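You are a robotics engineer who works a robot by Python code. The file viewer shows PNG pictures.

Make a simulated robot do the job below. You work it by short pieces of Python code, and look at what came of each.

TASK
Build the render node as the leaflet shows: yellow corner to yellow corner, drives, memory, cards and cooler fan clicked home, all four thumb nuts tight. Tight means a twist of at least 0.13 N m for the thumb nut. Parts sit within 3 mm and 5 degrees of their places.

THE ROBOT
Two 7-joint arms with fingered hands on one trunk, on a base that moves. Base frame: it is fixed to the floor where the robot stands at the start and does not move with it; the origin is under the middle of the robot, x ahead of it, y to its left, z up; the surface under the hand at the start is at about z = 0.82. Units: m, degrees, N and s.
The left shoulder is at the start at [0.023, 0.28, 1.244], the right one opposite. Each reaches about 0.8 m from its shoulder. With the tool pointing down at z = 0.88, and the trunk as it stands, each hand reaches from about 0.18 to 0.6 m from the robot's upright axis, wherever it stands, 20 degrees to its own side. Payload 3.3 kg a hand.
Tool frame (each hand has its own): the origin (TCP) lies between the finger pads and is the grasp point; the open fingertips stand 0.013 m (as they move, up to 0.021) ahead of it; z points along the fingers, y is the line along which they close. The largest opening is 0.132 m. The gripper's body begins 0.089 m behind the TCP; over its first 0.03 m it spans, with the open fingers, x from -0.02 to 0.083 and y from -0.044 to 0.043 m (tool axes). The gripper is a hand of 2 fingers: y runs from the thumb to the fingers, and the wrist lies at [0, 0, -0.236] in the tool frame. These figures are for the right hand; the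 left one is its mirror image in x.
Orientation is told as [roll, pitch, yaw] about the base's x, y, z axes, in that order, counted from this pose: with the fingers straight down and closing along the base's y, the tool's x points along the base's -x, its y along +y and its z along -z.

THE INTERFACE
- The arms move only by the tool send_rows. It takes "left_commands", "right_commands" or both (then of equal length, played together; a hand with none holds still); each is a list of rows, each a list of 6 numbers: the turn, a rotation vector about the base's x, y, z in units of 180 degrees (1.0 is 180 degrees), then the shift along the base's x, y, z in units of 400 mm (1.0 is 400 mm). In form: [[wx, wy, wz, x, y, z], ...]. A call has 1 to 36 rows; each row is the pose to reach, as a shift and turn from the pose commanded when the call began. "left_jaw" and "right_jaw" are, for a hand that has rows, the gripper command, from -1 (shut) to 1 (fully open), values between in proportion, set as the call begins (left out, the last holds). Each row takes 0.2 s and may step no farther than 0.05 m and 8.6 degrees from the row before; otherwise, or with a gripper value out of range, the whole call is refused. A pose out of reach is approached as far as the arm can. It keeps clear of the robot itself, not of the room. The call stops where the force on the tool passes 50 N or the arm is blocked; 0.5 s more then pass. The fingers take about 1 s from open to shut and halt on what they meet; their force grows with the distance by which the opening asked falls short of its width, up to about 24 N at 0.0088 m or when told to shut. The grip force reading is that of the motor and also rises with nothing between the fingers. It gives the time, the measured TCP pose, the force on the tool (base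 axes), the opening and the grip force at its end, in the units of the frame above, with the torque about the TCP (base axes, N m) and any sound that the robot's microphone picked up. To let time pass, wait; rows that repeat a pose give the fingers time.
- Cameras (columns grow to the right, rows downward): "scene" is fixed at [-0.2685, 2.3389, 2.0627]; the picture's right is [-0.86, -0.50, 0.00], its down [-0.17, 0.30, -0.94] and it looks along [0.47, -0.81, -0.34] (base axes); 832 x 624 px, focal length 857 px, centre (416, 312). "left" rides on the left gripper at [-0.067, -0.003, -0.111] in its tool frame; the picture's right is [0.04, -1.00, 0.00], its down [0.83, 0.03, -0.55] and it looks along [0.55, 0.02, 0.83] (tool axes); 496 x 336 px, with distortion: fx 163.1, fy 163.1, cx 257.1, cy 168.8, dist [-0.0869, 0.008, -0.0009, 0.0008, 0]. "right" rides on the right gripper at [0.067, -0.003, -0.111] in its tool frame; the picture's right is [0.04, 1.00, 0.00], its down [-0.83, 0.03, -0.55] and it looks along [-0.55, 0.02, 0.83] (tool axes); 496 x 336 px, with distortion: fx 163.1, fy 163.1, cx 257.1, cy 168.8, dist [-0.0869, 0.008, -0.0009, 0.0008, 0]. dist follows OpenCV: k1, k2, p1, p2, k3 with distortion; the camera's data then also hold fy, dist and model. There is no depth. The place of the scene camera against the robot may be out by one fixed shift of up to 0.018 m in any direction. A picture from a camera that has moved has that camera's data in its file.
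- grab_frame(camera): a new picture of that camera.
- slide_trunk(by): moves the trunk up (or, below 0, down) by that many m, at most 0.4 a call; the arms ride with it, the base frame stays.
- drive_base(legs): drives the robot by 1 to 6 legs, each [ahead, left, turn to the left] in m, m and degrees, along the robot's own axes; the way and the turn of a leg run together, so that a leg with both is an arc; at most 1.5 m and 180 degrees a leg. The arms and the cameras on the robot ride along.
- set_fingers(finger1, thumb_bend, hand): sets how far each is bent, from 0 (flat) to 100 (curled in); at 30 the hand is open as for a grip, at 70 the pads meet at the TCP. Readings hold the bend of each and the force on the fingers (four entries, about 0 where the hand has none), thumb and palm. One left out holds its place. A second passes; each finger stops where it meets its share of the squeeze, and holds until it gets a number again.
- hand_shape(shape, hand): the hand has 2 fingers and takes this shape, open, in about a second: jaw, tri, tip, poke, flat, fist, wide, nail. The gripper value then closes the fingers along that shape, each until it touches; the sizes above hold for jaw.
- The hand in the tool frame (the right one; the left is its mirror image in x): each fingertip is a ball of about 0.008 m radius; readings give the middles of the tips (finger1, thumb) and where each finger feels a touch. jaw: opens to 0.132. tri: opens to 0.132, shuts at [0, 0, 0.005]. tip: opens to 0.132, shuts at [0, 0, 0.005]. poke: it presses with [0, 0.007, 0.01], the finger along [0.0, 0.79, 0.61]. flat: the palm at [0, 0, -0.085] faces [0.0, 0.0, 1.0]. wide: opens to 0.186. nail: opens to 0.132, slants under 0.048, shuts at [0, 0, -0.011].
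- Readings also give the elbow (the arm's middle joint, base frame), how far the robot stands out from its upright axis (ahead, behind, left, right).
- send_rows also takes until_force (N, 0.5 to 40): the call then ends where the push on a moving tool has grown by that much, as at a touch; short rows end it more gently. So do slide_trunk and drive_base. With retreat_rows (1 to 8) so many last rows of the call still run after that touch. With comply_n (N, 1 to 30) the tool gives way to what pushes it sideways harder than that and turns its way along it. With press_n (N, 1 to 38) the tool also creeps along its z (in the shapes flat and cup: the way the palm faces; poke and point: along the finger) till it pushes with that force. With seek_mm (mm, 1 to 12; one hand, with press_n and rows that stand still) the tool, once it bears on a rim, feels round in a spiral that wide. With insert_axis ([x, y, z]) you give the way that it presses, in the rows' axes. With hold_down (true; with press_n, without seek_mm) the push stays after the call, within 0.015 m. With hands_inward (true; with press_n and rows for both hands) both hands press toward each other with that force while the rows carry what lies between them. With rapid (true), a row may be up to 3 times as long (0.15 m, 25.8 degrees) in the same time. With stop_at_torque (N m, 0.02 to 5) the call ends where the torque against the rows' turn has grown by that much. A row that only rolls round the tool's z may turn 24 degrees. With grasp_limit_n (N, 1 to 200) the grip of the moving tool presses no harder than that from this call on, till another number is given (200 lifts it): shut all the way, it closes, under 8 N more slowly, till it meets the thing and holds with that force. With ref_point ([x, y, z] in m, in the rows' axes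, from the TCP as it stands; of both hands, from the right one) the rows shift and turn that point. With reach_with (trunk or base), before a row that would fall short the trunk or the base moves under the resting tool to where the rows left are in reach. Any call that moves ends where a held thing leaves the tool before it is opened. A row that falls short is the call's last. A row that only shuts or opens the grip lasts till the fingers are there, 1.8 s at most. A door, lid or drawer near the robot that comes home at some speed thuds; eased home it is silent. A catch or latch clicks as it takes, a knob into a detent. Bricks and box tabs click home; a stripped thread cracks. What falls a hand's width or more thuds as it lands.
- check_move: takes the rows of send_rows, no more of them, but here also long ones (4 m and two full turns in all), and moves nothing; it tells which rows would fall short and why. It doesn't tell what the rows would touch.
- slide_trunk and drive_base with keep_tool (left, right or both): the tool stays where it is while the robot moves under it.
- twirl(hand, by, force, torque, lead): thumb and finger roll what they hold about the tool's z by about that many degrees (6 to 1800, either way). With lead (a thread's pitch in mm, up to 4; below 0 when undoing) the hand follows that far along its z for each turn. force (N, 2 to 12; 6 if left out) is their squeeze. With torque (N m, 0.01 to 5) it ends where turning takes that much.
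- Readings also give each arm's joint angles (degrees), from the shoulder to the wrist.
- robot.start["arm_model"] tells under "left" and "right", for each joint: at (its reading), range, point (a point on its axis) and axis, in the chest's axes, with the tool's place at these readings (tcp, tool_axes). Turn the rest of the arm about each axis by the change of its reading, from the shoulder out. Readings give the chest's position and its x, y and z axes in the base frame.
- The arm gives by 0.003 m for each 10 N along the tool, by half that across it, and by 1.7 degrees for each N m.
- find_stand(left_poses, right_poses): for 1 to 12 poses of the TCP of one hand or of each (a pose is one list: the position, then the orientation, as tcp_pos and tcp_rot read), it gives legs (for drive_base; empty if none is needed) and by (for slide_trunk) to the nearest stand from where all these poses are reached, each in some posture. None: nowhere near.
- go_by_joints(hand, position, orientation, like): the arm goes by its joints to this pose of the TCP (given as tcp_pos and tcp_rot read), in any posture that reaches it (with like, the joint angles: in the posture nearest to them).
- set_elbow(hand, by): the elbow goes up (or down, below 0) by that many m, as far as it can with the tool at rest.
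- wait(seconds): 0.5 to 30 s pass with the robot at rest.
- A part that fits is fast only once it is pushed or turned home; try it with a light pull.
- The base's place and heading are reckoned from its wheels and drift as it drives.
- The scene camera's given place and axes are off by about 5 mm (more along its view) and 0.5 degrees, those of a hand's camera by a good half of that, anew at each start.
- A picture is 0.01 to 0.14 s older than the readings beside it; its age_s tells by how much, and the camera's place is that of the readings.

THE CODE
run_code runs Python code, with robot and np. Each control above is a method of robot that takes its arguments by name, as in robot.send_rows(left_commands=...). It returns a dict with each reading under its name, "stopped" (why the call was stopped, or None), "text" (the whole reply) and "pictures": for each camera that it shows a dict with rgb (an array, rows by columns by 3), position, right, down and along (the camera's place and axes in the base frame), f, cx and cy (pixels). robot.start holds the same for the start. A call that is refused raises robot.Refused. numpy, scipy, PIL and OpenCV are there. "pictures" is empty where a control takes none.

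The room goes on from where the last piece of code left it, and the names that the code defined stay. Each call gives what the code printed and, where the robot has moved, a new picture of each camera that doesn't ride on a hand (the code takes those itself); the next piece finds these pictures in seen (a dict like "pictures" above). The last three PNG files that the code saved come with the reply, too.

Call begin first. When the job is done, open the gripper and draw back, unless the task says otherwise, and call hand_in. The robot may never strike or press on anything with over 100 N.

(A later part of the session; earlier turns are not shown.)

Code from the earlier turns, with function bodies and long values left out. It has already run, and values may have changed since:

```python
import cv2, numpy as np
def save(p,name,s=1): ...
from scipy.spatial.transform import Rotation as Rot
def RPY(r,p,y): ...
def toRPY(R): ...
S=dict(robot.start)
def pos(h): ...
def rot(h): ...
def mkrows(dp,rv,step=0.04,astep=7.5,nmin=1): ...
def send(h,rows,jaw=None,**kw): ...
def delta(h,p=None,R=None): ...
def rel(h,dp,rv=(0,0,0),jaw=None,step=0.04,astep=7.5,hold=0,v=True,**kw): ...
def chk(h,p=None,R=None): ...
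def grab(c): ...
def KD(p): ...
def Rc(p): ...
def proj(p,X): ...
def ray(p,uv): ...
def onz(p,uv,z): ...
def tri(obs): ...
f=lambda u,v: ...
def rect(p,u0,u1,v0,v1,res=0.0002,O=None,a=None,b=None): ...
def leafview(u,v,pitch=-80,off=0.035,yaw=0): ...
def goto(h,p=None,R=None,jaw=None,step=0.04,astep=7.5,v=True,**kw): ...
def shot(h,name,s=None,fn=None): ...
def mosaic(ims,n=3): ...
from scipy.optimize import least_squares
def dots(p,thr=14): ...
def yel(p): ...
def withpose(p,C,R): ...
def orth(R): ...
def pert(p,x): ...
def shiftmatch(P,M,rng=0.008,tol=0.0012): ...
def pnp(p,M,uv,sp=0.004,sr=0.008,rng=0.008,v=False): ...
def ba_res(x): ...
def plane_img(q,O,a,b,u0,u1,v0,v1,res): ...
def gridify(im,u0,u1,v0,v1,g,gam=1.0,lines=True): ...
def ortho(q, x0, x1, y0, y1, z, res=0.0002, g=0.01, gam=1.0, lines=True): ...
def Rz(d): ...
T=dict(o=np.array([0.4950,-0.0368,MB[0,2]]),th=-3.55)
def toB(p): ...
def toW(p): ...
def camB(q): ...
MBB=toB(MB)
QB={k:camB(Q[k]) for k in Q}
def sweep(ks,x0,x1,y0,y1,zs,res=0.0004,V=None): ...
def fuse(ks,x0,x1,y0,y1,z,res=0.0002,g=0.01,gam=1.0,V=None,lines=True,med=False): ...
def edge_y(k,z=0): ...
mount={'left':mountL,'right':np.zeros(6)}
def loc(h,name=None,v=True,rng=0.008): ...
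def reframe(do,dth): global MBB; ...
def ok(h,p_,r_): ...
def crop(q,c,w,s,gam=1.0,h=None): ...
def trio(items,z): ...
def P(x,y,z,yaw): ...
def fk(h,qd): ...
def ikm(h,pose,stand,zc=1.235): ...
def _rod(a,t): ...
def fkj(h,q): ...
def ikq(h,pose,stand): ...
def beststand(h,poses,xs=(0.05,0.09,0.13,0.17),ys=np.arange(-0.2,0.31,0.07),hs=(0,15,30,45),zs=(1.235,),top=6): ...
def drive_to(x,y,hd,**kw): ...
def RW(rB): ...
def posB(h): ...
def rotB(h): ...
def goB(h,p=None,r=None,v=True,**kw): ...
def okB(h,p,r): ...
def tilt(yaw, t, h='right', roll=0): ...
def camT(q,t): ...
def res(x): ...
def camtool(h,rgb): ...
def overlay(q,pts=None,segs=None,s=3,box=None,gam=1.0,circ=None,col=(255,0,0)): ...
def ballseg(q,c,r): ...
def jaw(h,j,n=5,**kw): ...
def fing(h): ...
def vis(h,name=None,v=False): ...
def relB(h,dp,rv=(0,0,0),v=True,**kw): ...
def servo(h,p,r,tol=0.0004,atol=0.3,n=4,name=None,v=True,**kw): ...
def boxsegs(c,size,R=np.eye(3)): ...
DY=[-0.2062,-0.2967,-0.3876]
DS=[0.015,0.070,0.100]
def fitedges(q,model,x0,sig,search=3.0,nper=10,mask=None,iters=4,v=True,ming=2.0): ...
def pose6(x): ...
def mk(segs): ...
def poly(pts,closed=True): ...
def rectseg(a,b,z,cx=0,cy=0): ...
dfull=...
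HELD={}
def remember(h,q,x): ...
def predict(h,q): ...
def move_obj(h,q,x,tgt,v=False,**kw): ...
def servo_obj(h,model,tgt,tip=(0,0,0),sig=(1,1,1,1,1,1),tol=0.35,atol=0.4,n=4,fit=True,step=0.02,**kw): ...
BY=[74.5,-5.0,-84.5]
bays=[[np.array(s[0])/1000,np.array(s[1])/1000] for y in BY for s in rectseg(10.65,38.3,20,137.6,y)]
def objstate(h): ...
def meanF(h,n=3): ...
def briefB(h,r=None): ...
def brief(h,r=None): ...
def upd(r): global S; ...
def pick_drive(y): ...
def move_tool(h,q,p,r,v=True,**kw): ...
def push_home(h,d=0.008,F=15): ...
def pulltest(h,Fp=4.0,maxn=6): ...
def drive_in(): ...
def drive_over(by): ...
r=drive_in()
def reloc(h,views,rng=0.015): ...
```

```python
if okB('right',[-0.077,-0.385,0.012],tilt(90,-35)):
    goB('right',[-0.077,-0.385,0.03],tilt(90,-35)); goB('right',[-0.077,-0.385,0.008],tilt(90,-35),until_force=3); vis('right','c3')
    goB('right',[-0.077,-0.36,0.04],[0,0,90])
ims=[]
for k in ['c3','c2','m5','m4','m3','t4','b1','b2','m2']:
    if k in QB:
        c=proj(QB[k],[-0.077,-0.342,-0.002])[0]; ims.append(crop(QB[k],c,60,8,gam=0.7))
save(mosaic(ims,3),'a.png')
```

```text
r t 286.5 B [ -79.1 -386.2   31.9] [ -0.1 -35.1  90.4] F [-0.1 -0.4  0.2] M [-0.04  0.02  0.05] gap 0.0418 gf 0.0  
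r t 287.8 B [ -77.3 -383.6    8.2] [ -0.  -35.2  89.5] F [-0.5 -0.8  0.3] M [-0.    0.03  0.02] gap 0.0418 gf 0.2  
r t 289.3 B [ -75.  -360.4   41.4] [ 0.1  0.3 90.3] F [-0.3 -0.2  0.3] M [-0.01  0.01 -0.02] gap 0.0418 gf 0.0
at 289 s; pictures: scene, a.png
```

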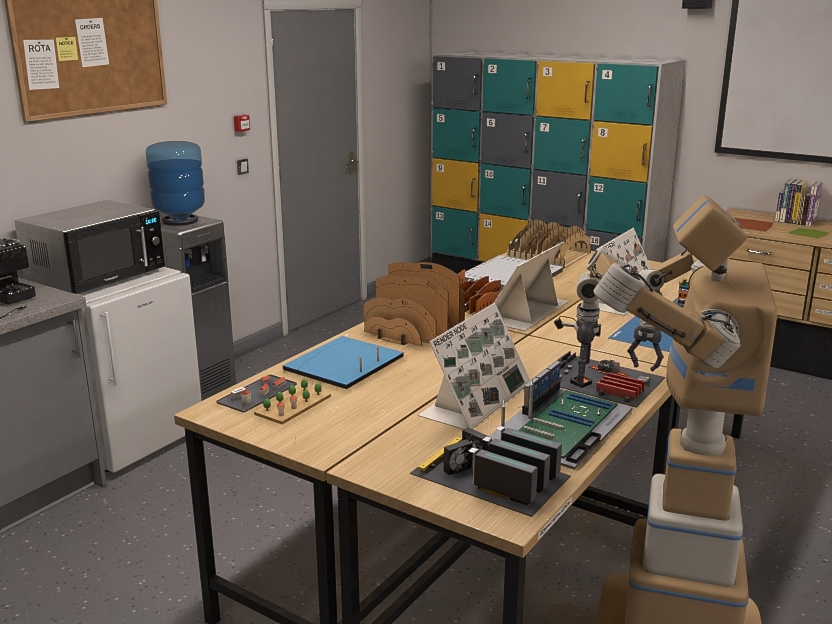

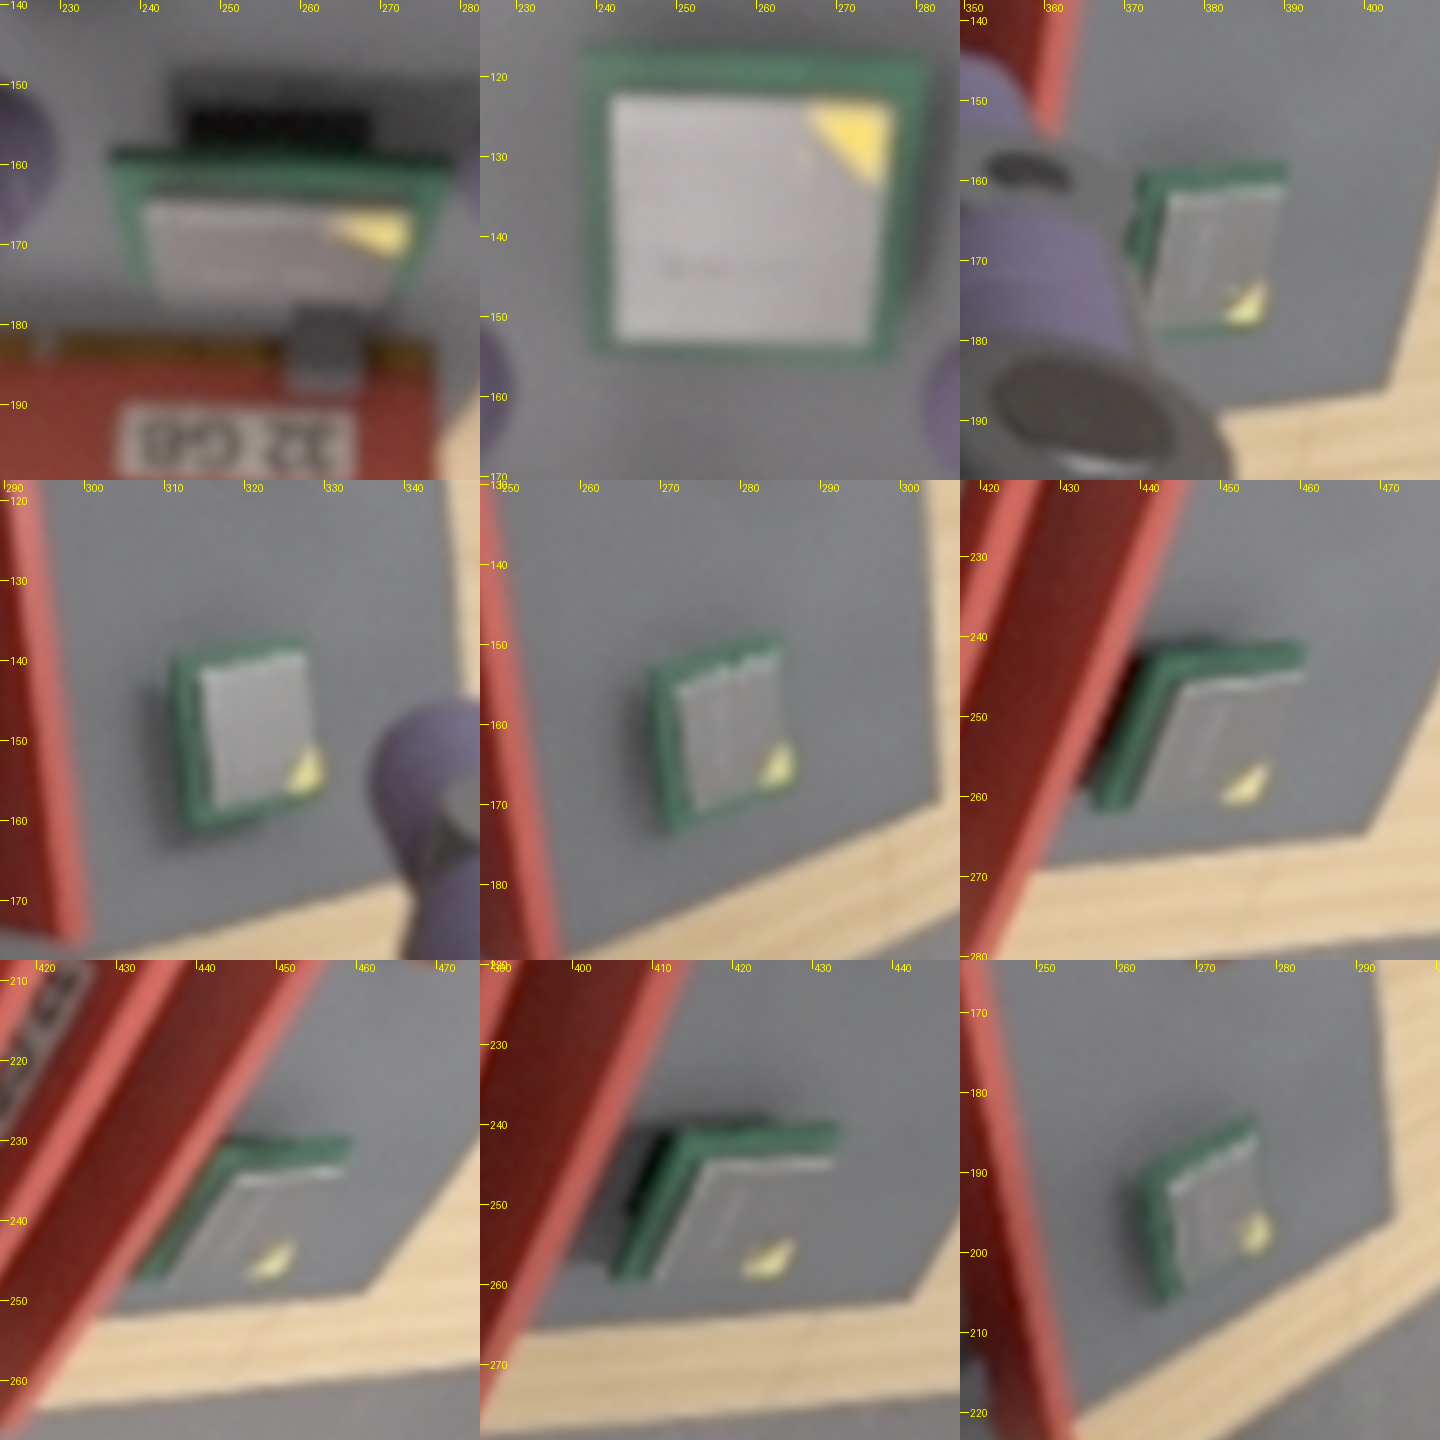

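```python
def gapcmd(g): return 2*g/0.132-1
def touch(h,d,F=2,step=0.001):
    r=relB(h,[0,0,-d],step=step,until_force=F,v=False); f=meanF(h); q=vis(h)
    print('touch',r['stopped'] is not None,'read z',np.round(posB(h)[2]*1000,1),'cam z',np.round(q['tp'][2]*1000,1),'F',f); fing(h); return q
goB('right',[-0.06,-0.398,0.04],[0,0,90])
for sh,z0 in (('nail',0.0),('tip',0.012)):
    upd(robot.hand_shape(shape=sh,hand='right')); jaw('right',gapcmd(0.025)); fing('right')
    goB('right',[-0.06,-0.398,z0],[0,0,90],step=0.01,until_force=3)
    q=touch('right',0.025); save(crop(q,(255,160),140,7,0.7,h=90),sh+'.png')
    relB('right',[0,0,0.05],step=0.02)
```

```text
r t 290.1 B [ -61.1 -395.5   38.6] [-0.1 -0.2 89.8] F [-0.1 -0.3 -0.1] M [ 0.   -0.01  0.  ] gap 0.0418 gf 0.0  
294.3 nail gap 0.0244 gf 0.2 tips [[0.4, 19.0, -10.6], [0.0, -20.6, -11.5]] bend [68.0, 52.0] ff [0.0, 0.0, 0.1, 0.0, 0.0, 0.1] {}
r t 296.5 B [ -61.3 -400.7   -0.5] [ 0.4  0.1 90.3] F [-1.   0.1 -0.6] M [0.02 0.   0.02] gap 0.0244 gf 0.1  
touch True read z -17.4 cam z -18.8 F [-0.12 -0.14  0.3 ]
301.9 nail gap 0.025 gf 0.2 tips [[0.4, 19.0, -10.6], [0.0, -20.6, -11.5]] bend [68.0, 52.0] ff [0.0, 0.0, 0.0, 0.1, 0.3, 0.0] {'right_touch': [None, [0.0005, -0.0209, -0.0032]]}
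r t 303.0 B [ -61.9 -399.1   31.8] [ 0.4  0.1 90.3] F [-0.2 -0.7  0.7] M [-0.    0.02  0.02] gap 0.0251 gf 0.0  
306.8 tip gap 0.0258 gf 0.2 tips [[0.4, 20.0, 5.4], [-0.3, -21.4, 4.4]] bend [63.0, 62.0] ff [0.0, 0.0, 0.0, 0.0, 0.0, 0.0] {}
r t 308.0 B [ -61.2 -399.4   11.7] [-0.3  0.2 89.8] F [ 0.6 -0.6  0.4] M [-0.    0.01  0.  ] gap 0.0259 gf 0.0  
touch True read z -0.5 cam z -1.2 F [0.17 0.05 0.33]
312.2 tip gap 0.0261 gf 0.1 tips [[0.4, 20.0, 5.4], [-0.3, -21.4, 4.4]] bend [63.0, 62.0] ff [0.1, 0.0, 0.0, 0.0, 0.0, 0.0] {}
r t 313.4 B [ -61.  -400.4   50. ] [-0.4  0.2 89.8] F [ 0.7 -0.5 -0.5] M [-0.03 -0.   -0.02] gap 0.0261 gf 0.1
at 313 s; pictures: scene, nail.png, tip.png
```

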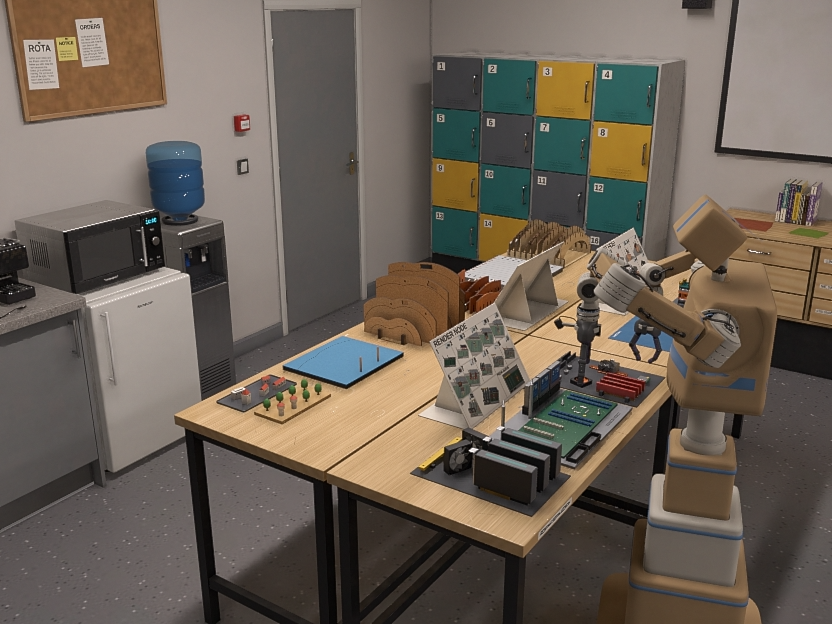

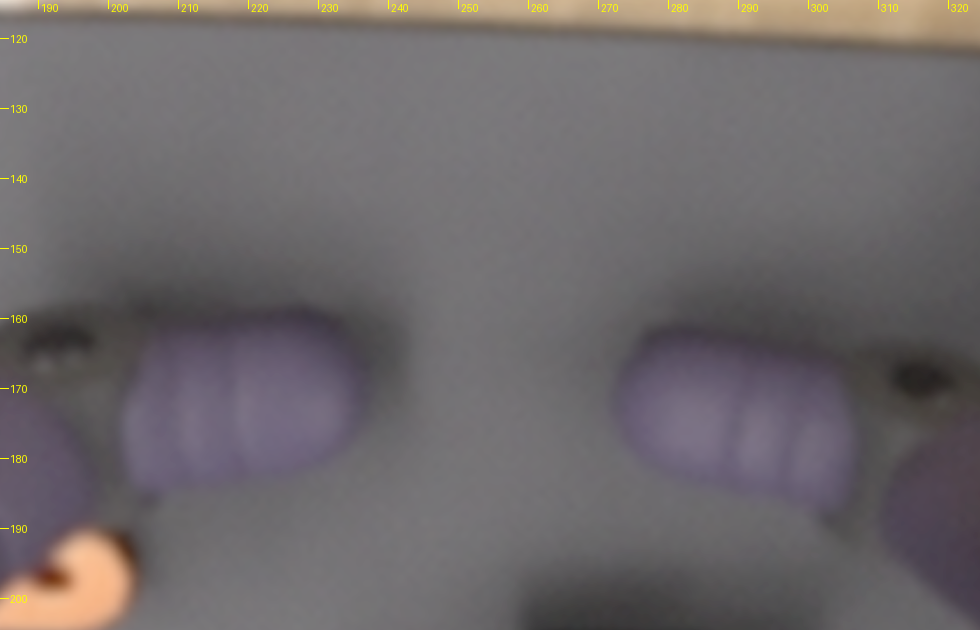

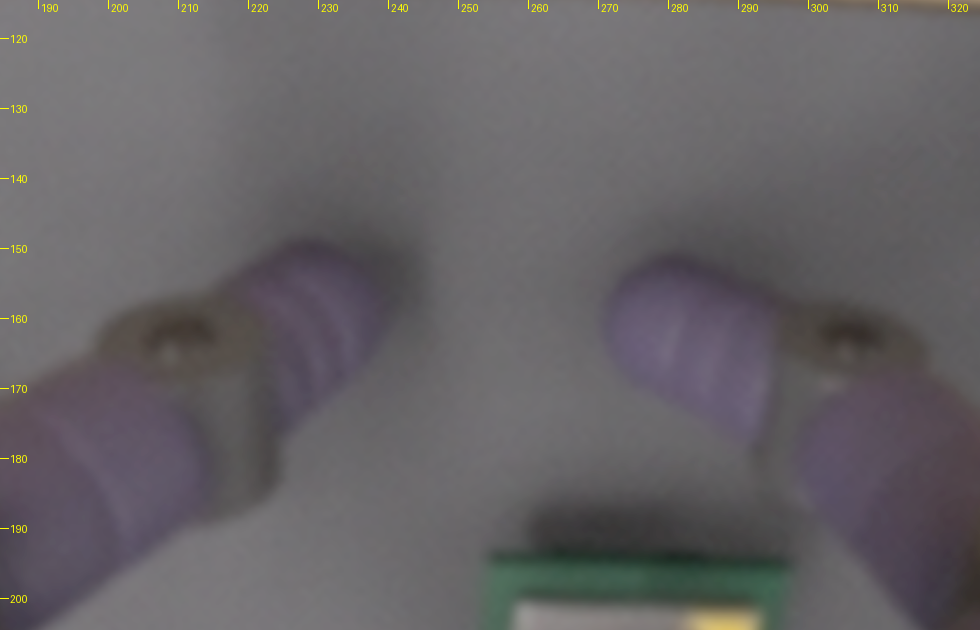

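```python
goB('right',[-0.06,-0.38,0.09],[0,0,90],v=False)
goB('right',[-0.02,0.0,0.09],[0,0,90],v=False)
goB('right',[-0.03,0.028,0.025],[0,0,90])
for i in range(2):
    q=touch('right',0.02,F=2); print(q['n'],q['tp']*1000,toRPY(q['tR']))
    relB('right',[0,0,-0.001],step=0.001,v=False,hold=1); f=meanF('right'); q=vis('right'); print(f,q['tp']*1000,posB('right')*1000); fing('right')
    relB('right',[0,0,0.008],step=0.004,v=False)
relB('right',[0,0,0.06],step=0.02)
```

```text
r t 318.3 B [-30.3  28.8  25.8] [ 0.   0.  90.3] F [-0.1  0.8 -0.4] M [-0.01 -0.04  0.01] gap 0.0261 gf 0.1  
touch True read z 18.1 cam z 16.9 F [-0.08 -0.51  2.12]
321.8 tip gap 0.0261 gf 0.0 tips [[0.4, 20.0, 5.4], [-0.4, -21.9, 5.6]] bend [63.0, 62.0] ff [0.1, 0.0, 0.0, 0.1, 1.2, 0.0] {'right_touch': [None, [0.0045, -0.0237, 0.014]]}
19 [-30.904   28.3566  16.9471] [ 0.1848  0.0851 89.8769]
[-0.24 -0.15  3.9 ] [-30.2681  28.4017  17.0467] [-29.7692  28.7739  18.6895]
323.5 tip gap 0.0242 gf 0.0 tips [[0.4, 20.0, 5.4], [0.4, -20.9, 5.2]] bend [63.0, 63.0] ff [0.0, 0.1, 0.0, 0.0, 4.6, 0.1] {'right_touch': [None, [0.0037, -0.0231, 0.0148]]}
touch True read z 18.3 cam z 17.1 F [ 0.52 -0.57  2.68]
327.2 tip gap 0.0243 gf 0.0 tips [[0.4, 20.0, 5.4], [0.4, -20.9, 5.2]] bend [63.0, 63.0] ff [0.0, 0.0, 0.1, 0.0, 2.4, 0.1] {'right_touch': [None, [0.0048, -0.0229, 0.0146]]}
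21 [-31.5512  29.3141  17.1221] [ 0.1713  0.0977 89.8437]
[0.42 0.89 2.71] [-32.2278  28.1603  15.9802] [-31.8521  26.8396  16.6895]
328.9 tip gap 0.0277 gf 0.0 tips [[0.4, 20.0, 5.4], [-0.2, -21.0, 3.8]] bend [63.0, 61.0] ff [0.1, 0.1, 0.0, 0.1, 2.0, 0.0] {'right_touch': [None, [0.0039, -0.0229, 0.013]]}
r t 330.8 B [-32.3  28.3  81.7] [ 0.1  0.  89.8] F [ 0.5  0.  -0.1] M [ 0.01 -0.01  0.01] gap 0.0251 gf 0.1
at 331 s; pictures: scene
```

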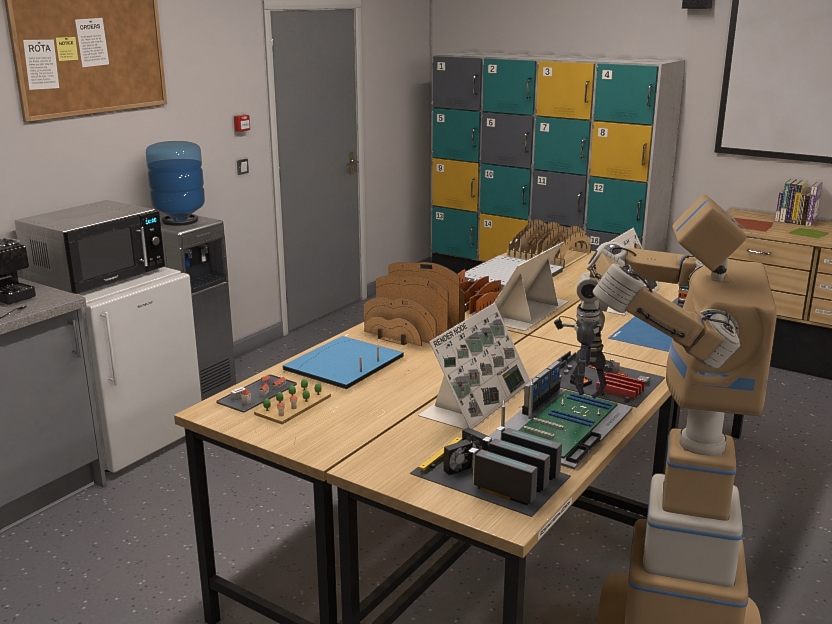

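```python
goB('right',[-0.03,0.115,0.06],[0,0,90],v=False)
goB('right',[-0.03,0.115,0.022],[0,0,90])
for i in range(2):
    q=touch('right',0.02,F=2); print(q['n'],q['tp']*1000,toRPY(q['tR']))
    relB('right',[0,0,0.006],step=0.003,v=False)
relB('right',[0,0,0.06],step=0.02)
```

```text
r t 332.7 B [-27.8 113.9  23.2] [ 0.   0.2 89.9] F [-0.2  0.6  0.2] M [-0.01 -0.    0.01] gap 0.0251 gf 0.0  
touch True read z 13.8 cam z 14.0 F [ 0.15 -0.09  0.51]
336.4 tip gap 0.0269 gf 0.1 tips [[0.4, 20.0, 5.4], [0.2, -21.0, 4.4]] bend [63.0, 61.0] ff [0.1, 0.0, 0.0, 0.0, 0.0, 0.1] {}
15 [-31.6826 113.1159  13.9794] [ 0.2017  0.1025 89.9229]
touch True read z 14.8 cam z 14.3 F [-0.03  0.16  1.25]
339.8 tip gap 0.0249 gf 0.1 tips [[0.4, 20.0, 5.4], [0.1, -20.8, 4.7]] bend [63.0, 63.0] ff [0.0, 0.0, 0.0, 0.0, 1.4, 0.1] {'right_touch': [None, [-0.0013, -0.0227, 0.015]]}
16 [-32.0687 111.854   14.3325] [ 0.2036  0.1016 89.8911]
r t 341.7 B [-31.7 115.   81.3] [ 0.   0.1 89.8] F [ 0.  -0.1  0. ] M [-0.02  0.01 -0.03] gap 0.0262 gf 0.0
at 342 s; pictures: scene
```

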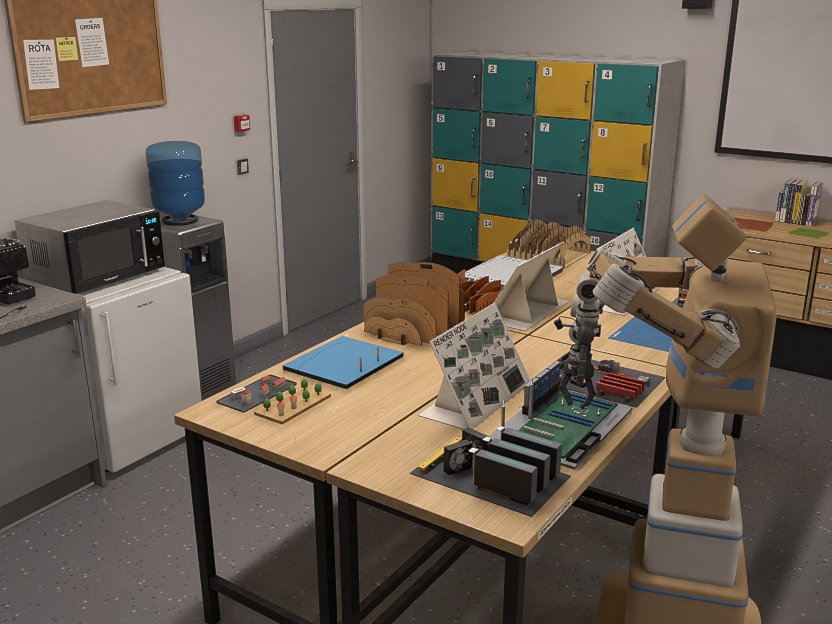

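```python
def yelc(q,X):
    c=proj(q,X)[0]; x0,y0=int(c[0])-8,int(c[1])-8; w=q['rgb'][y0:y0+17,x0:x0+17].astype(float)
    m=np.clip((w[...,0]+w[...,1])/2-w[...,2]-35,0,None); yy,xx=np.mgrid[:17,:17]
    return np.array([x0+(m*xx).sum()/m.sum(),y0+(m*yy).sum()/m.sum()])
X0=[-0.091,-0.357,0.001]
print(tri([(QB[k],yelc(QB[k],X0)) for k in ['m0','m2','m3','m4','m5','b3','t4','b2']]))
print(tri([(QB[k],yelc(QB[k],X0)) for k in ['c1','c2','c3']]))
print(tri([(QB[k],yelc(QB[k],X0)) for k in ['m0','m2','m3','m4','m5','b3','t4','b2','c1','c2','c3']]))
def cpum(x):
    c,R=pose6([x[0],x[1],x[2],0,0,x[3]]); sg=rectseg(x[4],x[4],0)+rectseg(x[5],x[5],-x[6])
    return [(c+R@np.array(s[0])/1000,c+R@np.array(s[1])/1000) for s in sg]
for k in ['c1','c2']:
    x=fitedges(QB[k],cpum,[-78,-344,1,0,16,20,3],[3,3,0.3,3,1,1,1],search=2.5)
def cpus(x):
    c=np.array(x[:3])/1000; a=x[3]; sg=[((-16,-16,0),(16,-16,0)),((-16,16,0),(-16,-16,0)),((16,16,0),(16,-16,0)),((-a,-a,-x[4]),(a,-a,-x[4])),((-a,-a,-x[5]),(a,-a,-x[5]))]
    return [(c+np.array(s[0])/1000,c+np.array(s[1])/1000) for s in sg]
q=QB['c3']; print(q['position']*1000)
im=plane_img(q,[0,-0.3645,0],[1,0,0],[0,0,1],-0.045,-0.11,0.015,-0.025,0.00006); save(gridify(im,-0.045,-0.11,0.015,-0.025,0.005,0.7),'a.png')
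col=plane_img(q,[0,-0.3645,0],[1,0,0],[0,0,1],-0.070,-0.080,0.008,-0.012,0.0005).mean(1); print(np.c_[8-(np.arange(len(col))+.5)*.5,col].round(1))
```

```text
(array([-0.0922, -0.3539,  0.007 ]), [array([-3.32, -3.28]), array([-2.27, -1.93]), array([1.1 , 1.18]), array([1.34, 0.44]), array([1.57, 1.42]), array([0.61, 0.04]), array([1.59, 2.51]), array([0.48, 2.21])])
(array([-0.0919, -0.3574,  0.0019]), [array([-0.34, -0.88]), array([0.6 , 0.37]), array([-1.57, -0.04])])
(array([-0.0934, -0.357 ,  0.0042]), [array([-3.17, -3.66]), array([-2.13, -2.47]), array([1.31, 1.02]), array([1.46, 0.75]), array([1.43, 1.33]), array([ 0.6 , -0.53]), array([1.1 , 1.75]), array([0.35, 1.33]), array([-0.11, -1.95]), array([2.45, 1.78]), array([-0.01,  2.41])])
fit n 80 / 80 rms px 0.08 x [ -78.5  -344.77    0.99    0.39   15.87   15.89    0.26] sd [0.11 0.06 0.3  0.26 0.06 0.07 0.51]
fit n 61 / 80 rms px 0.22 x [ -79.39 -345.7     0.99    0.5    15.76   18.67    5.87] sd [0.08 0.16 0.3  0.32 0.07 0.12 0.33]
[ -79.4074 -502.4631   58.6338]
[[  7.8 106.4  97.4  96.2]
 [  7.2 106.2  97.5  96.4]
 [  6.8 105.9  97.4  96.4]
 [  6.2 105.5  97.2  96.2]
 [  5.8 105.8  97.4  96.4]
 [  5.2 107.5  99.2  98.3]
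 [  4.8 111.2 103.4 102.4]
 [  4.2 115.8 108.4 107.3]
 [  3.8 119.4 112.3 111.4]
 [  3.2 118.4 112.  111.2]
 [  2.8 112.1 106.8 105.6]
 [  2.2 100.2  96.2  94.7]
 [  1.8  85.   83.   80.6]
 [  1.2  69.   69.6  66. ]
 [  0.8  56.2  59.5  54.2]
 [  0.2  47.9  54.6  47.5]
 [ -0.2  44.2  54.4  46. ]
 [ -0.8  43.2  56.6  46.6]
 [ -1.2  42.6  58.6  47.9]
 [ -1.8  40.8  58.2  47. ]
 [ -2.2  37.1  55.   43.5]
 [ -2.8  31.1  48.4  37.2]
 [ -3.2  24.6  40.4  30.3]
 [ -3.8  18.8  32.6  23.6]
 [ -4.2  15.   26.2  18.6]
 [ -4.8  12.1  20.8  14.6]
 [ -5.2  10.2  16.4  11.8]
 [ -5.8   8.6  12.7   9.1]
 [ -6.2   7.2   9.6   6.8]
 [ -6.8   5.8   7.2   5.4]
 [ -7.2   5.4   5.8   5. ]
 [ -7.8   5.6   5.1   4.9]
 [ -8.2   5.8   4.8   4.8]
 [ -8.8   5.9   4.8   5. ]
 [ -9.2   6.6   5.6   6. ]
 [ -9.8   9.    8.    8.5]
 [-10.2  13.   12.   12.4]
 [-10.8  18.   16.8  17.4]
 [-11.2  23.   22.   22.4]
 [-11.8  27.8  26.8  27.4]]
at 342 s; pictures: a.png
```

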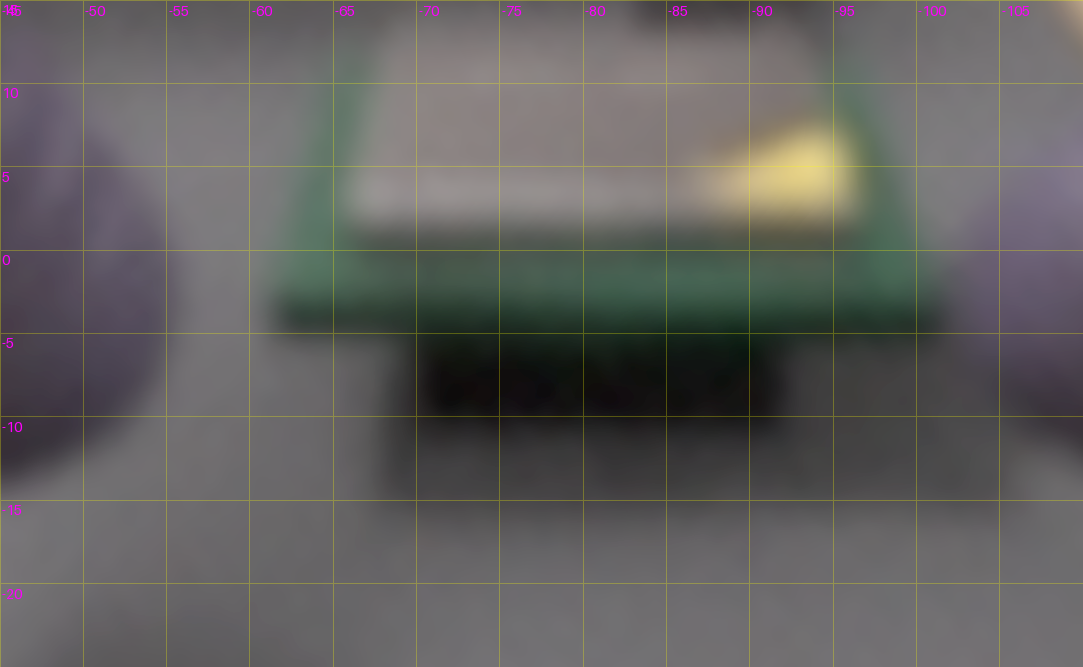

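```python
lid=mk(rectseg(15.9,15.9,0))
goB('right',[-0.05,-0.1,0.09],[0,0,90],v=False); goB('right',[-0.079,-0.345,0.08],[0,0,90],v=False)
jaw('right',gapcmd(0.050)); fing('right')
goB('right',[-0.079,-0.345,0.03],[0,0,90],step=0.015)
q=vis('right'); x=fitedges(q,lid,[-79,-345,0,0,0,0],[3,3,1.0,0.2,0.2,3],search=4); print(q['tp']*1000)
move_tool('right',q,[x[0]/1000,x[1]/1000,x[2]/1000+0.0065],[0,0,90+x[5]],step=0.005,until_force=3)
for i in range(3):
    q=vis('right'); x=fitedges(q,lid,x,[3,3,1.0,0.2,0.2,3],search=3); d=x[:3]+[0,0,6.5]-q['tp']*1000; print('off',d,toRPY(q['tR']),'z',q['tp'][2],posB('right')[2])
    if np.abs(d).max()<0.6: break
    relB('right',d/1000,hold=1,v=False)
fing('right'); c,R=pose6(x)
save(overlay(q,segs=boxsegs(c+[0,0,-0.004],[0.04,0.04,0.002],R)+boxsegs(c+[0,0,-0.0015],[0.032,0.032,0.003],R),s=8,box=(190,115,130,90),gam=0.7),'a.png')
```

```text
347.2 tip gap 0.0504 gf 0.0 tips [[1.2, 33.3, 5.0], [-0.6, -32.7, 4.9]] bend [55.0, 54.0] ff [0.0, 0.0, 0.0, 0.0, 0.0, 0.0] {}
r t 348.5 B [ -78.2 -341.3   30.8] [ 0.2  0.1 90.1] F [-0.8 -0.9 -0.2] M [-0.    0.01 -0.01] gap 0.0504 gf 0.0  
fit n 40 / 40 rms px 0.2 x [ -79.1  -345.58    0.29   -0.17    0.01    0.17] sd [0.08 0.21 0.46 0.28 0.2  0.35]
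[ -77.5663 -342.3439   30.1135]
r t 350.0 B [ -79.9 -344.8    7.4] [ 0.1  0.1 90.1] F [-0.8  0.1  0.4] M [ 0.   -0.01  0.02] gap 0.0504 gf 0.0  
fit n 40 / 40 rms px 0.19 x [ -80.16 -345.06    0.66   -0.36    0.02    0.29] sd [0.07 0.21 0.36 0.29 0.2  0.32]
off [ 0.2303 -1.4338 -0.3088] [ 0.1425  0.0256 90.1452] z 0.007470238551574623 0.007389524889589105
fit n 40 / 40 rms px 0.2 x [ -81.11 -345.91   -0.07   -0.72    0.03    0.57] sd [0.07 0.23 0.4  0.41 0.2  0.32]
off [-0.7898  0.4719  0.3493] [ 0.162   0.1044 90.1968] z 0.006079384295969881 0.006089524889589137
fit n 40 / 40 rms px 0.18 x [ -80.8  -344.72    0.33   -0.85    0.04    0.43] sd [0.07 0.21 0.36 0.24 0.2  0.33]
off [-0.589  -0.3799 -0.4316] [ 0.1224  0.0325 90.1516] z 0.00726109528352481 0.007789524889589172
351.2 tip gap 0.0504 gf 0.0 tips [[1.2, 33.3, 5.0], [-0.6, -32.7, 4.9]] bend [55.0, 54.0] ff [0.0, 0.0, 0.1, 0.1, 0.0, 0.1] {}
at 351 s; pictures: scene, a.png
```

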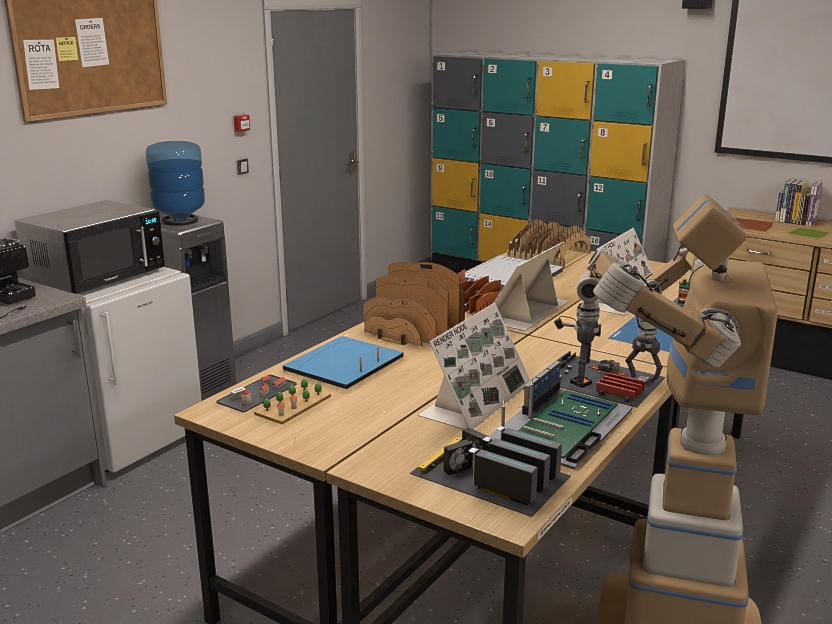

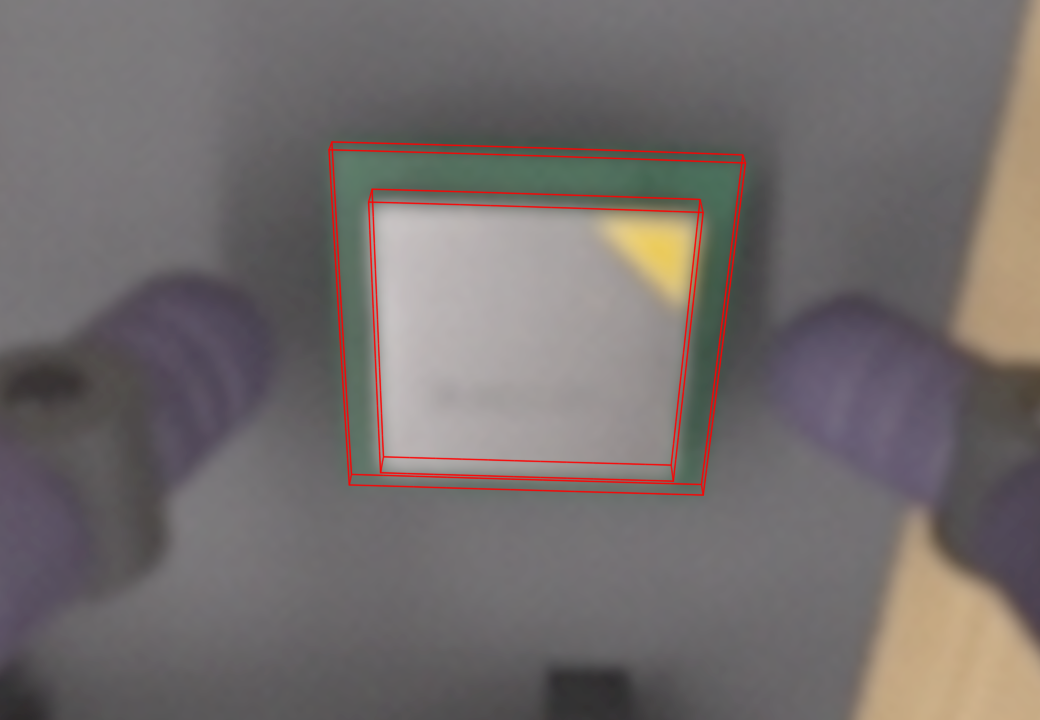

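```python
relB('right',[-0.0006,-0.0003,-0.0012],hold=1)
jaw('right',-1,n=6,grasp_limit_n=4); fing('right')
upd(robot.wait(seconds=1)); fing('right')
q=vis('right'); x=fitedges(q,lid,x,[2,2,1.5,2,2,3]); remember('right',q,x); print(HELD['right'][0]*1000)
a=crop(q,(255,160),130,6,0.7,h=90)
relB('right',[0,0,0.003],step=0.001); upd(robot.wait(seconds=3)); fing('right')
q=vis('right'); x=fitedges(q,lid,predict('right',q),[2,2,1.5,2,2,3]); remember('right',q,x); print(HELD['right'][0]*1000)
save(np.vstack([a,crop(q,(255,160),130,6,0.7,h=90)]),'a.png')
```

```text
r t 351.8 B [ -79.7 -345.3    6.8] [ 0.1  0.  90.1] F [-0.   0.4  0.6] M [0.04 0.03 0.  ] gap 0.0504 gf 0.2  
354.0 tip gap 0.0319 gf 4.0 tips [[-0.5, 20.2, 3.5], [-0.1, -23.7, 3.3]] bend [63.0, 60.0] ff [4.8, 0.1, 0.0, 0.0, 2.5, 0.0] {'right_touch': [[0.0008, 0.0191, 0.0101], [0.0005, -0.02, 0.0094]]}
355.0 tip gap 0.0314 gf 4.0 tips [[-0.5, 20.2, 3.5], [-0.1, -23.7, 3.3]] bend [63.0, 60.0] ff [3.8, 0.0, 0.0, 0.0, 2.8, 0.1] {'right_touch': [[0.0001, 0.0192, 0.0103], [0.0006, -0.0197, 0.0089]]}
fit n 37 / 40 rms px 0.23 x [ -79.75 -344.51   -0.08   -0.96   -0.01    0.24] sd [0.08 0.29 0.5  0.56 0.94 0.4 ]
[-0.1308 -0.55    6.8476]
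r t 356.1 B [ -80.5 -345.8    8.2] [ 0.1  0.  90.1] F [ 0.1 -0.1 -0.5] M [ 0.   -0.03  0.  ] gap 0.0296 gf 4.0  
359.1 tip gap 0.0241 gf 4.7 tips [[-0.7, 15.8, 3.9], [0.3, -20.1, 4.5]] bend [66.0, 62.0] ff [6.9, 0.1, 0.0, 0.1, 2.6, 0.0] {'right_touch': [[0.0022, 0.0158, 0.0113], [-0.0009, -0.014, 0.0081]]}
fit n 35 / 40 rms px 0.2 x [ -81.67 -345.98   -0.08   -1.35    0.04    0.01] sd [0.09 0.31 0.56 0.58 0.95 0.42]
[0.1381 1.5562 8.0937]
at 359 s; pictures: scene, a.png
```

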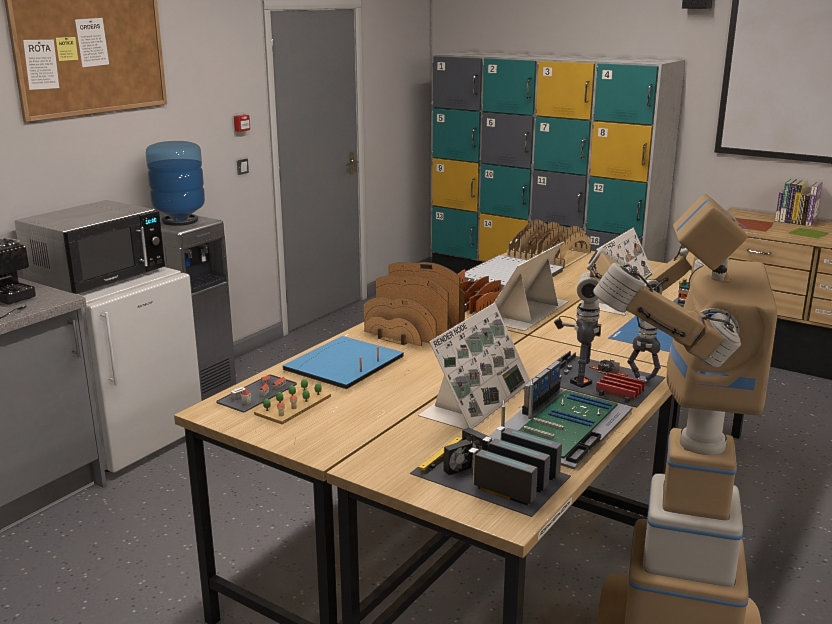

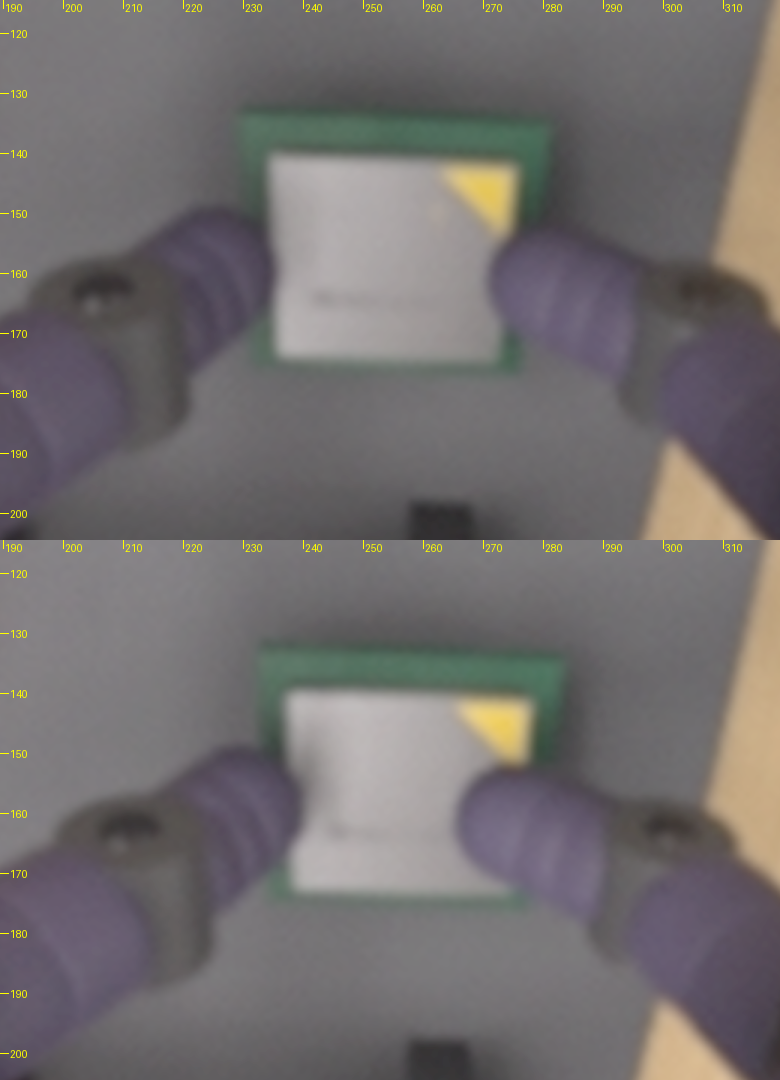

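```python
relB('right',[0,0,0.008],step=0.002,jaw=gapcmd(0.03)); fing('right')
relB('right',[0,0,0.02],step=0.01,v=False)
q=vis('right'); x=fitedges(q,lid,[-81,-345,0,0,0,0],[3,3,1.0,0.2,0.2,3],search=4)
goB('right',[-0.079,-0.345,0.09],[0,0,90],v=False)
goB('right',[-0.02,-0.05,0.14],[0,0,90],v=False)
upd(robot.hand_shape(shape='nail',hand='right')); jaw('right',gapcmd(0.025))
print(posB('left'),toRPY(rotB('left')),S['left_joint angles'])
for pR,pL,rL in [([-0.02,0.08,0.25],[-0.02,0.08,0.18],RPY(0,0,-90)@Rot.from_euler('y',-85,degrees=True).as_matrix())]:
    print(toRPY(rL),rL)
    print(ikq('right',list(toW(pR))+[0,0,90+T['th']],(0.1045,0.029,13.9,1.28)))
    for yw in (-90,-75,-60):
        rL=RPY(0,-85,yw); print(yw,rL[:,2],ikq('left',list(toW(pL))+list(toRPY(RW(rL))),(0.1045,0.029,13.9,1.28)))
```

```text
r t 360.3 B [ -80.  -344.7   15. ] [ 0.1  0.  90.1] F [-0.1  0.6 -0.2] M [ 0.03  0.   -0.01] gap 0.0297 gf 0.0  
360.3 tip gap 0.0297 gf 0.0 tips [[-0.7, 23.5, 5.1], [0.4, -22.6, 4.8]] bend [61.0, 61.0] ff [0.0, 0.0, 0.1, 0.1, 0.0, 0.1] {}
fit n 40 / 40 rms px 0.22 x [ -84.01 -346.69    0.38   -0.18    0.02   -0.1 ] sd [0.09 0.23 0.51 0.29 0.2  0.38]
[-0.1301  0.319   0.2893] [-0.2     0.     17.1932] [124.1, 24.6, -99.0, 112.7, -82.9, 30.0, -92.8]
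[ -0. -85. -90.] [[-0.      1.      0.    ]
 [ 0.0872  0.     -0.9962]
 [-0.9962  0.     -0.0872]]
(np.float64(15.947330100585067), array([ 128.4426,    0.9473, -117.2162,   95.1665,  -60.1466,   35.1202,   21.9571]))
-90 [ 0.     -0.9962 -0.0872] (np.float64(-9.141730017577117), array([  74.0765,    9.9878, -127.9239,   61.1706,   39.3637,   49.3717, -181.1417]))
-75 [ 0.2578 -0.9623 -0.0872] (np.float64(-21.191165238994756), array([  76.2511,   18.364 , -128.1029,   84.1444,   33.5695,   24.3253, -193.1912]))
-60 [ 0.4981 -0.8627 -0.0872] (np.float64(-31.548031988647693), array([  72.0436,   22.7191, -125.0655,   98.9756,   33.8175,    1.8339, -203.548 ]))
at 370 s; pictures: scene
```

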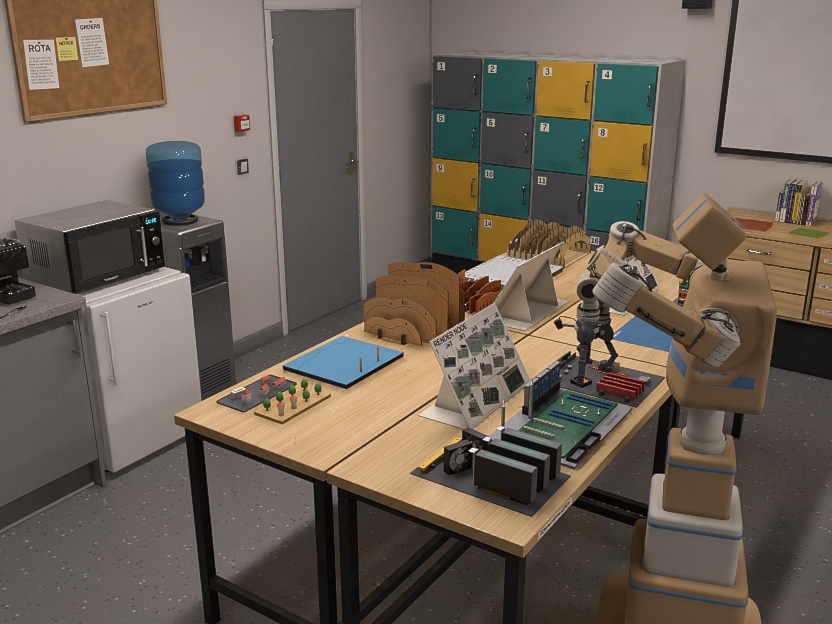

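```python
upd(robot.hand_shape(shape='tip',hand='right')); jaw('right',gapcmd(0.050)); fing('right')
goB('right',[-0.083,-0.346,0.09],[0,0,90],v=False)
goB('right',[-0.083,-0.346,0.03],[0,0,90],step=0.015)
q=vis('right'); x=fitedges(q,lid,[-83,-346,0,0,0,0],[3,3,1.0,0.2,0.2,3],search=4); print(q['tp']*1000)
move_tool('right',q,[x[0]/1000,x[1]/1000,x[2]/1000+0.0022],[0,0,90+x[5]],step=0.005,until_force=3)
for i in range(3):
    q=vis('right'); x=fitedges(q,lid,x,[3,3,1.0,0.2,0.2,3],search=3); d=x[:3]+[0,0,2.2]-q['tp']*1000; print('off',d,toRPY(q['tR']),'z',q['tp'][2],posB('right')[2])
    if np.abs(d).max()<0.6: break
    relB('right',d/1000,hold=1,v=False)
jaw('right',-1,n=6,grasp_limit_n=4); fing('right')
upd(robot.wait(seconds=1)); fing('right')
q=vis('right'); x=fitedges(q,lid,x,[2,2,1.5,2,2,3]); remember('right',q,x); print(HELD['right'][0]*1000)
save(crop(q,(255,160),130,7,0.7,h=90),'a.png')
```

```text
373.3 tip gap 0.049 gf 0.0 tips [[-0.1, 31.8, 5.2], [-0.3, -32.6, 6.1]] bend [55.0, 55.0] ff [0.1, 0.0, 0.1, 0.0, 0.0, 0.0] {}
r t 377.4 B [ -81.2 -348.    29.1] [ 0.2 -0.3 89.9] F [0.6 0.5 0.3] M [ 0.02 -0.01  0.02] gap 0.049 gf 0.0  
fit n 40 / 40 rms px 0.22 x [ -84.27 -346.22    0.87   -0.26    0.01    0.23] sd [0.08 0.26 0.5  0.36 0.2  0.37]
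[ -81.4596 -348.317    28.406 ]
r t 378.9 B [ -82.2 -345.     4.9] [-0.2  0.2 90.1] F [ 0.5 -0.5 -0.1] M [0.01 0.01 0.01] gap 0.049 gf 0.1  
fit n 40 / 40 rms px 0.23 x [ -83.07 -345.74    0.82   -0.55    0.02    0.46] sd [0.07 0.21 0.36 0.37 0.2  0.33]
off [-1.0852 -0.763  -1.3481] [-0.034   0.1949 90.1463] z 0.004364168370941279 0.0048895248895891585
fit n 40 / 40 rms px 0.21 x [ -84.88 -345.79    0.65   -0.66    0.01    0.2 ] sd [0.06 0.21 0.34 0.22 0.2  0.31]
off [1.0911 0.7119 0.1605] [-0.051   0.174  89.8967] z 0.002687637237488147 0.0035895248895890797
fit n 40 / 40 rms px 0.23 x [ -83.67 -346.56    0.11   -0.82    0.01    0.39] sd [0.07 0.22 0.35 0.25 0.2  0.31]
off [0.3825 0.324  1.022 ] [-0.1391  0.1711 89.96  ] z 0.0012870491156305452 0.001989524889589145
382.5 tip gap 0.0356 gf 4.0 tips [[0.7, 26.0, 4.3], [0.2, -26.7, 4.7]] bend [59.0, 59.0] ff [4.0, 0.0, 0.1, 0.1, 4.2, 0.0] {'right_touch': [[-0.0007, 0.0201, 0.0053], [0.0001, -0.0202, 0.0064]]}
383.5 tip gap 0.0356 gf 4.8 tips [[0.7, 26.0, 4.3], [0.2, -26.7, 4.7]] bend [59.0, 59.0] ff [4.2, 0.0, 0.1, 0.1, 4.2, 0.0] {'right_touch': [[-0.0001, 0.0199, 0.0057], [-0.0003, -0.0195, 0.0057]]}
fit n 40 / 40 rms px 0.17 x [ -83.75 -347.61    1.4    -1.89    0.61    0.31] sd [0.07 0.24 0.41 0.51 0.86 0.35]
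[1.4623 0.3532 1.3077]
at 384 s; pictures: scene, a.png
```

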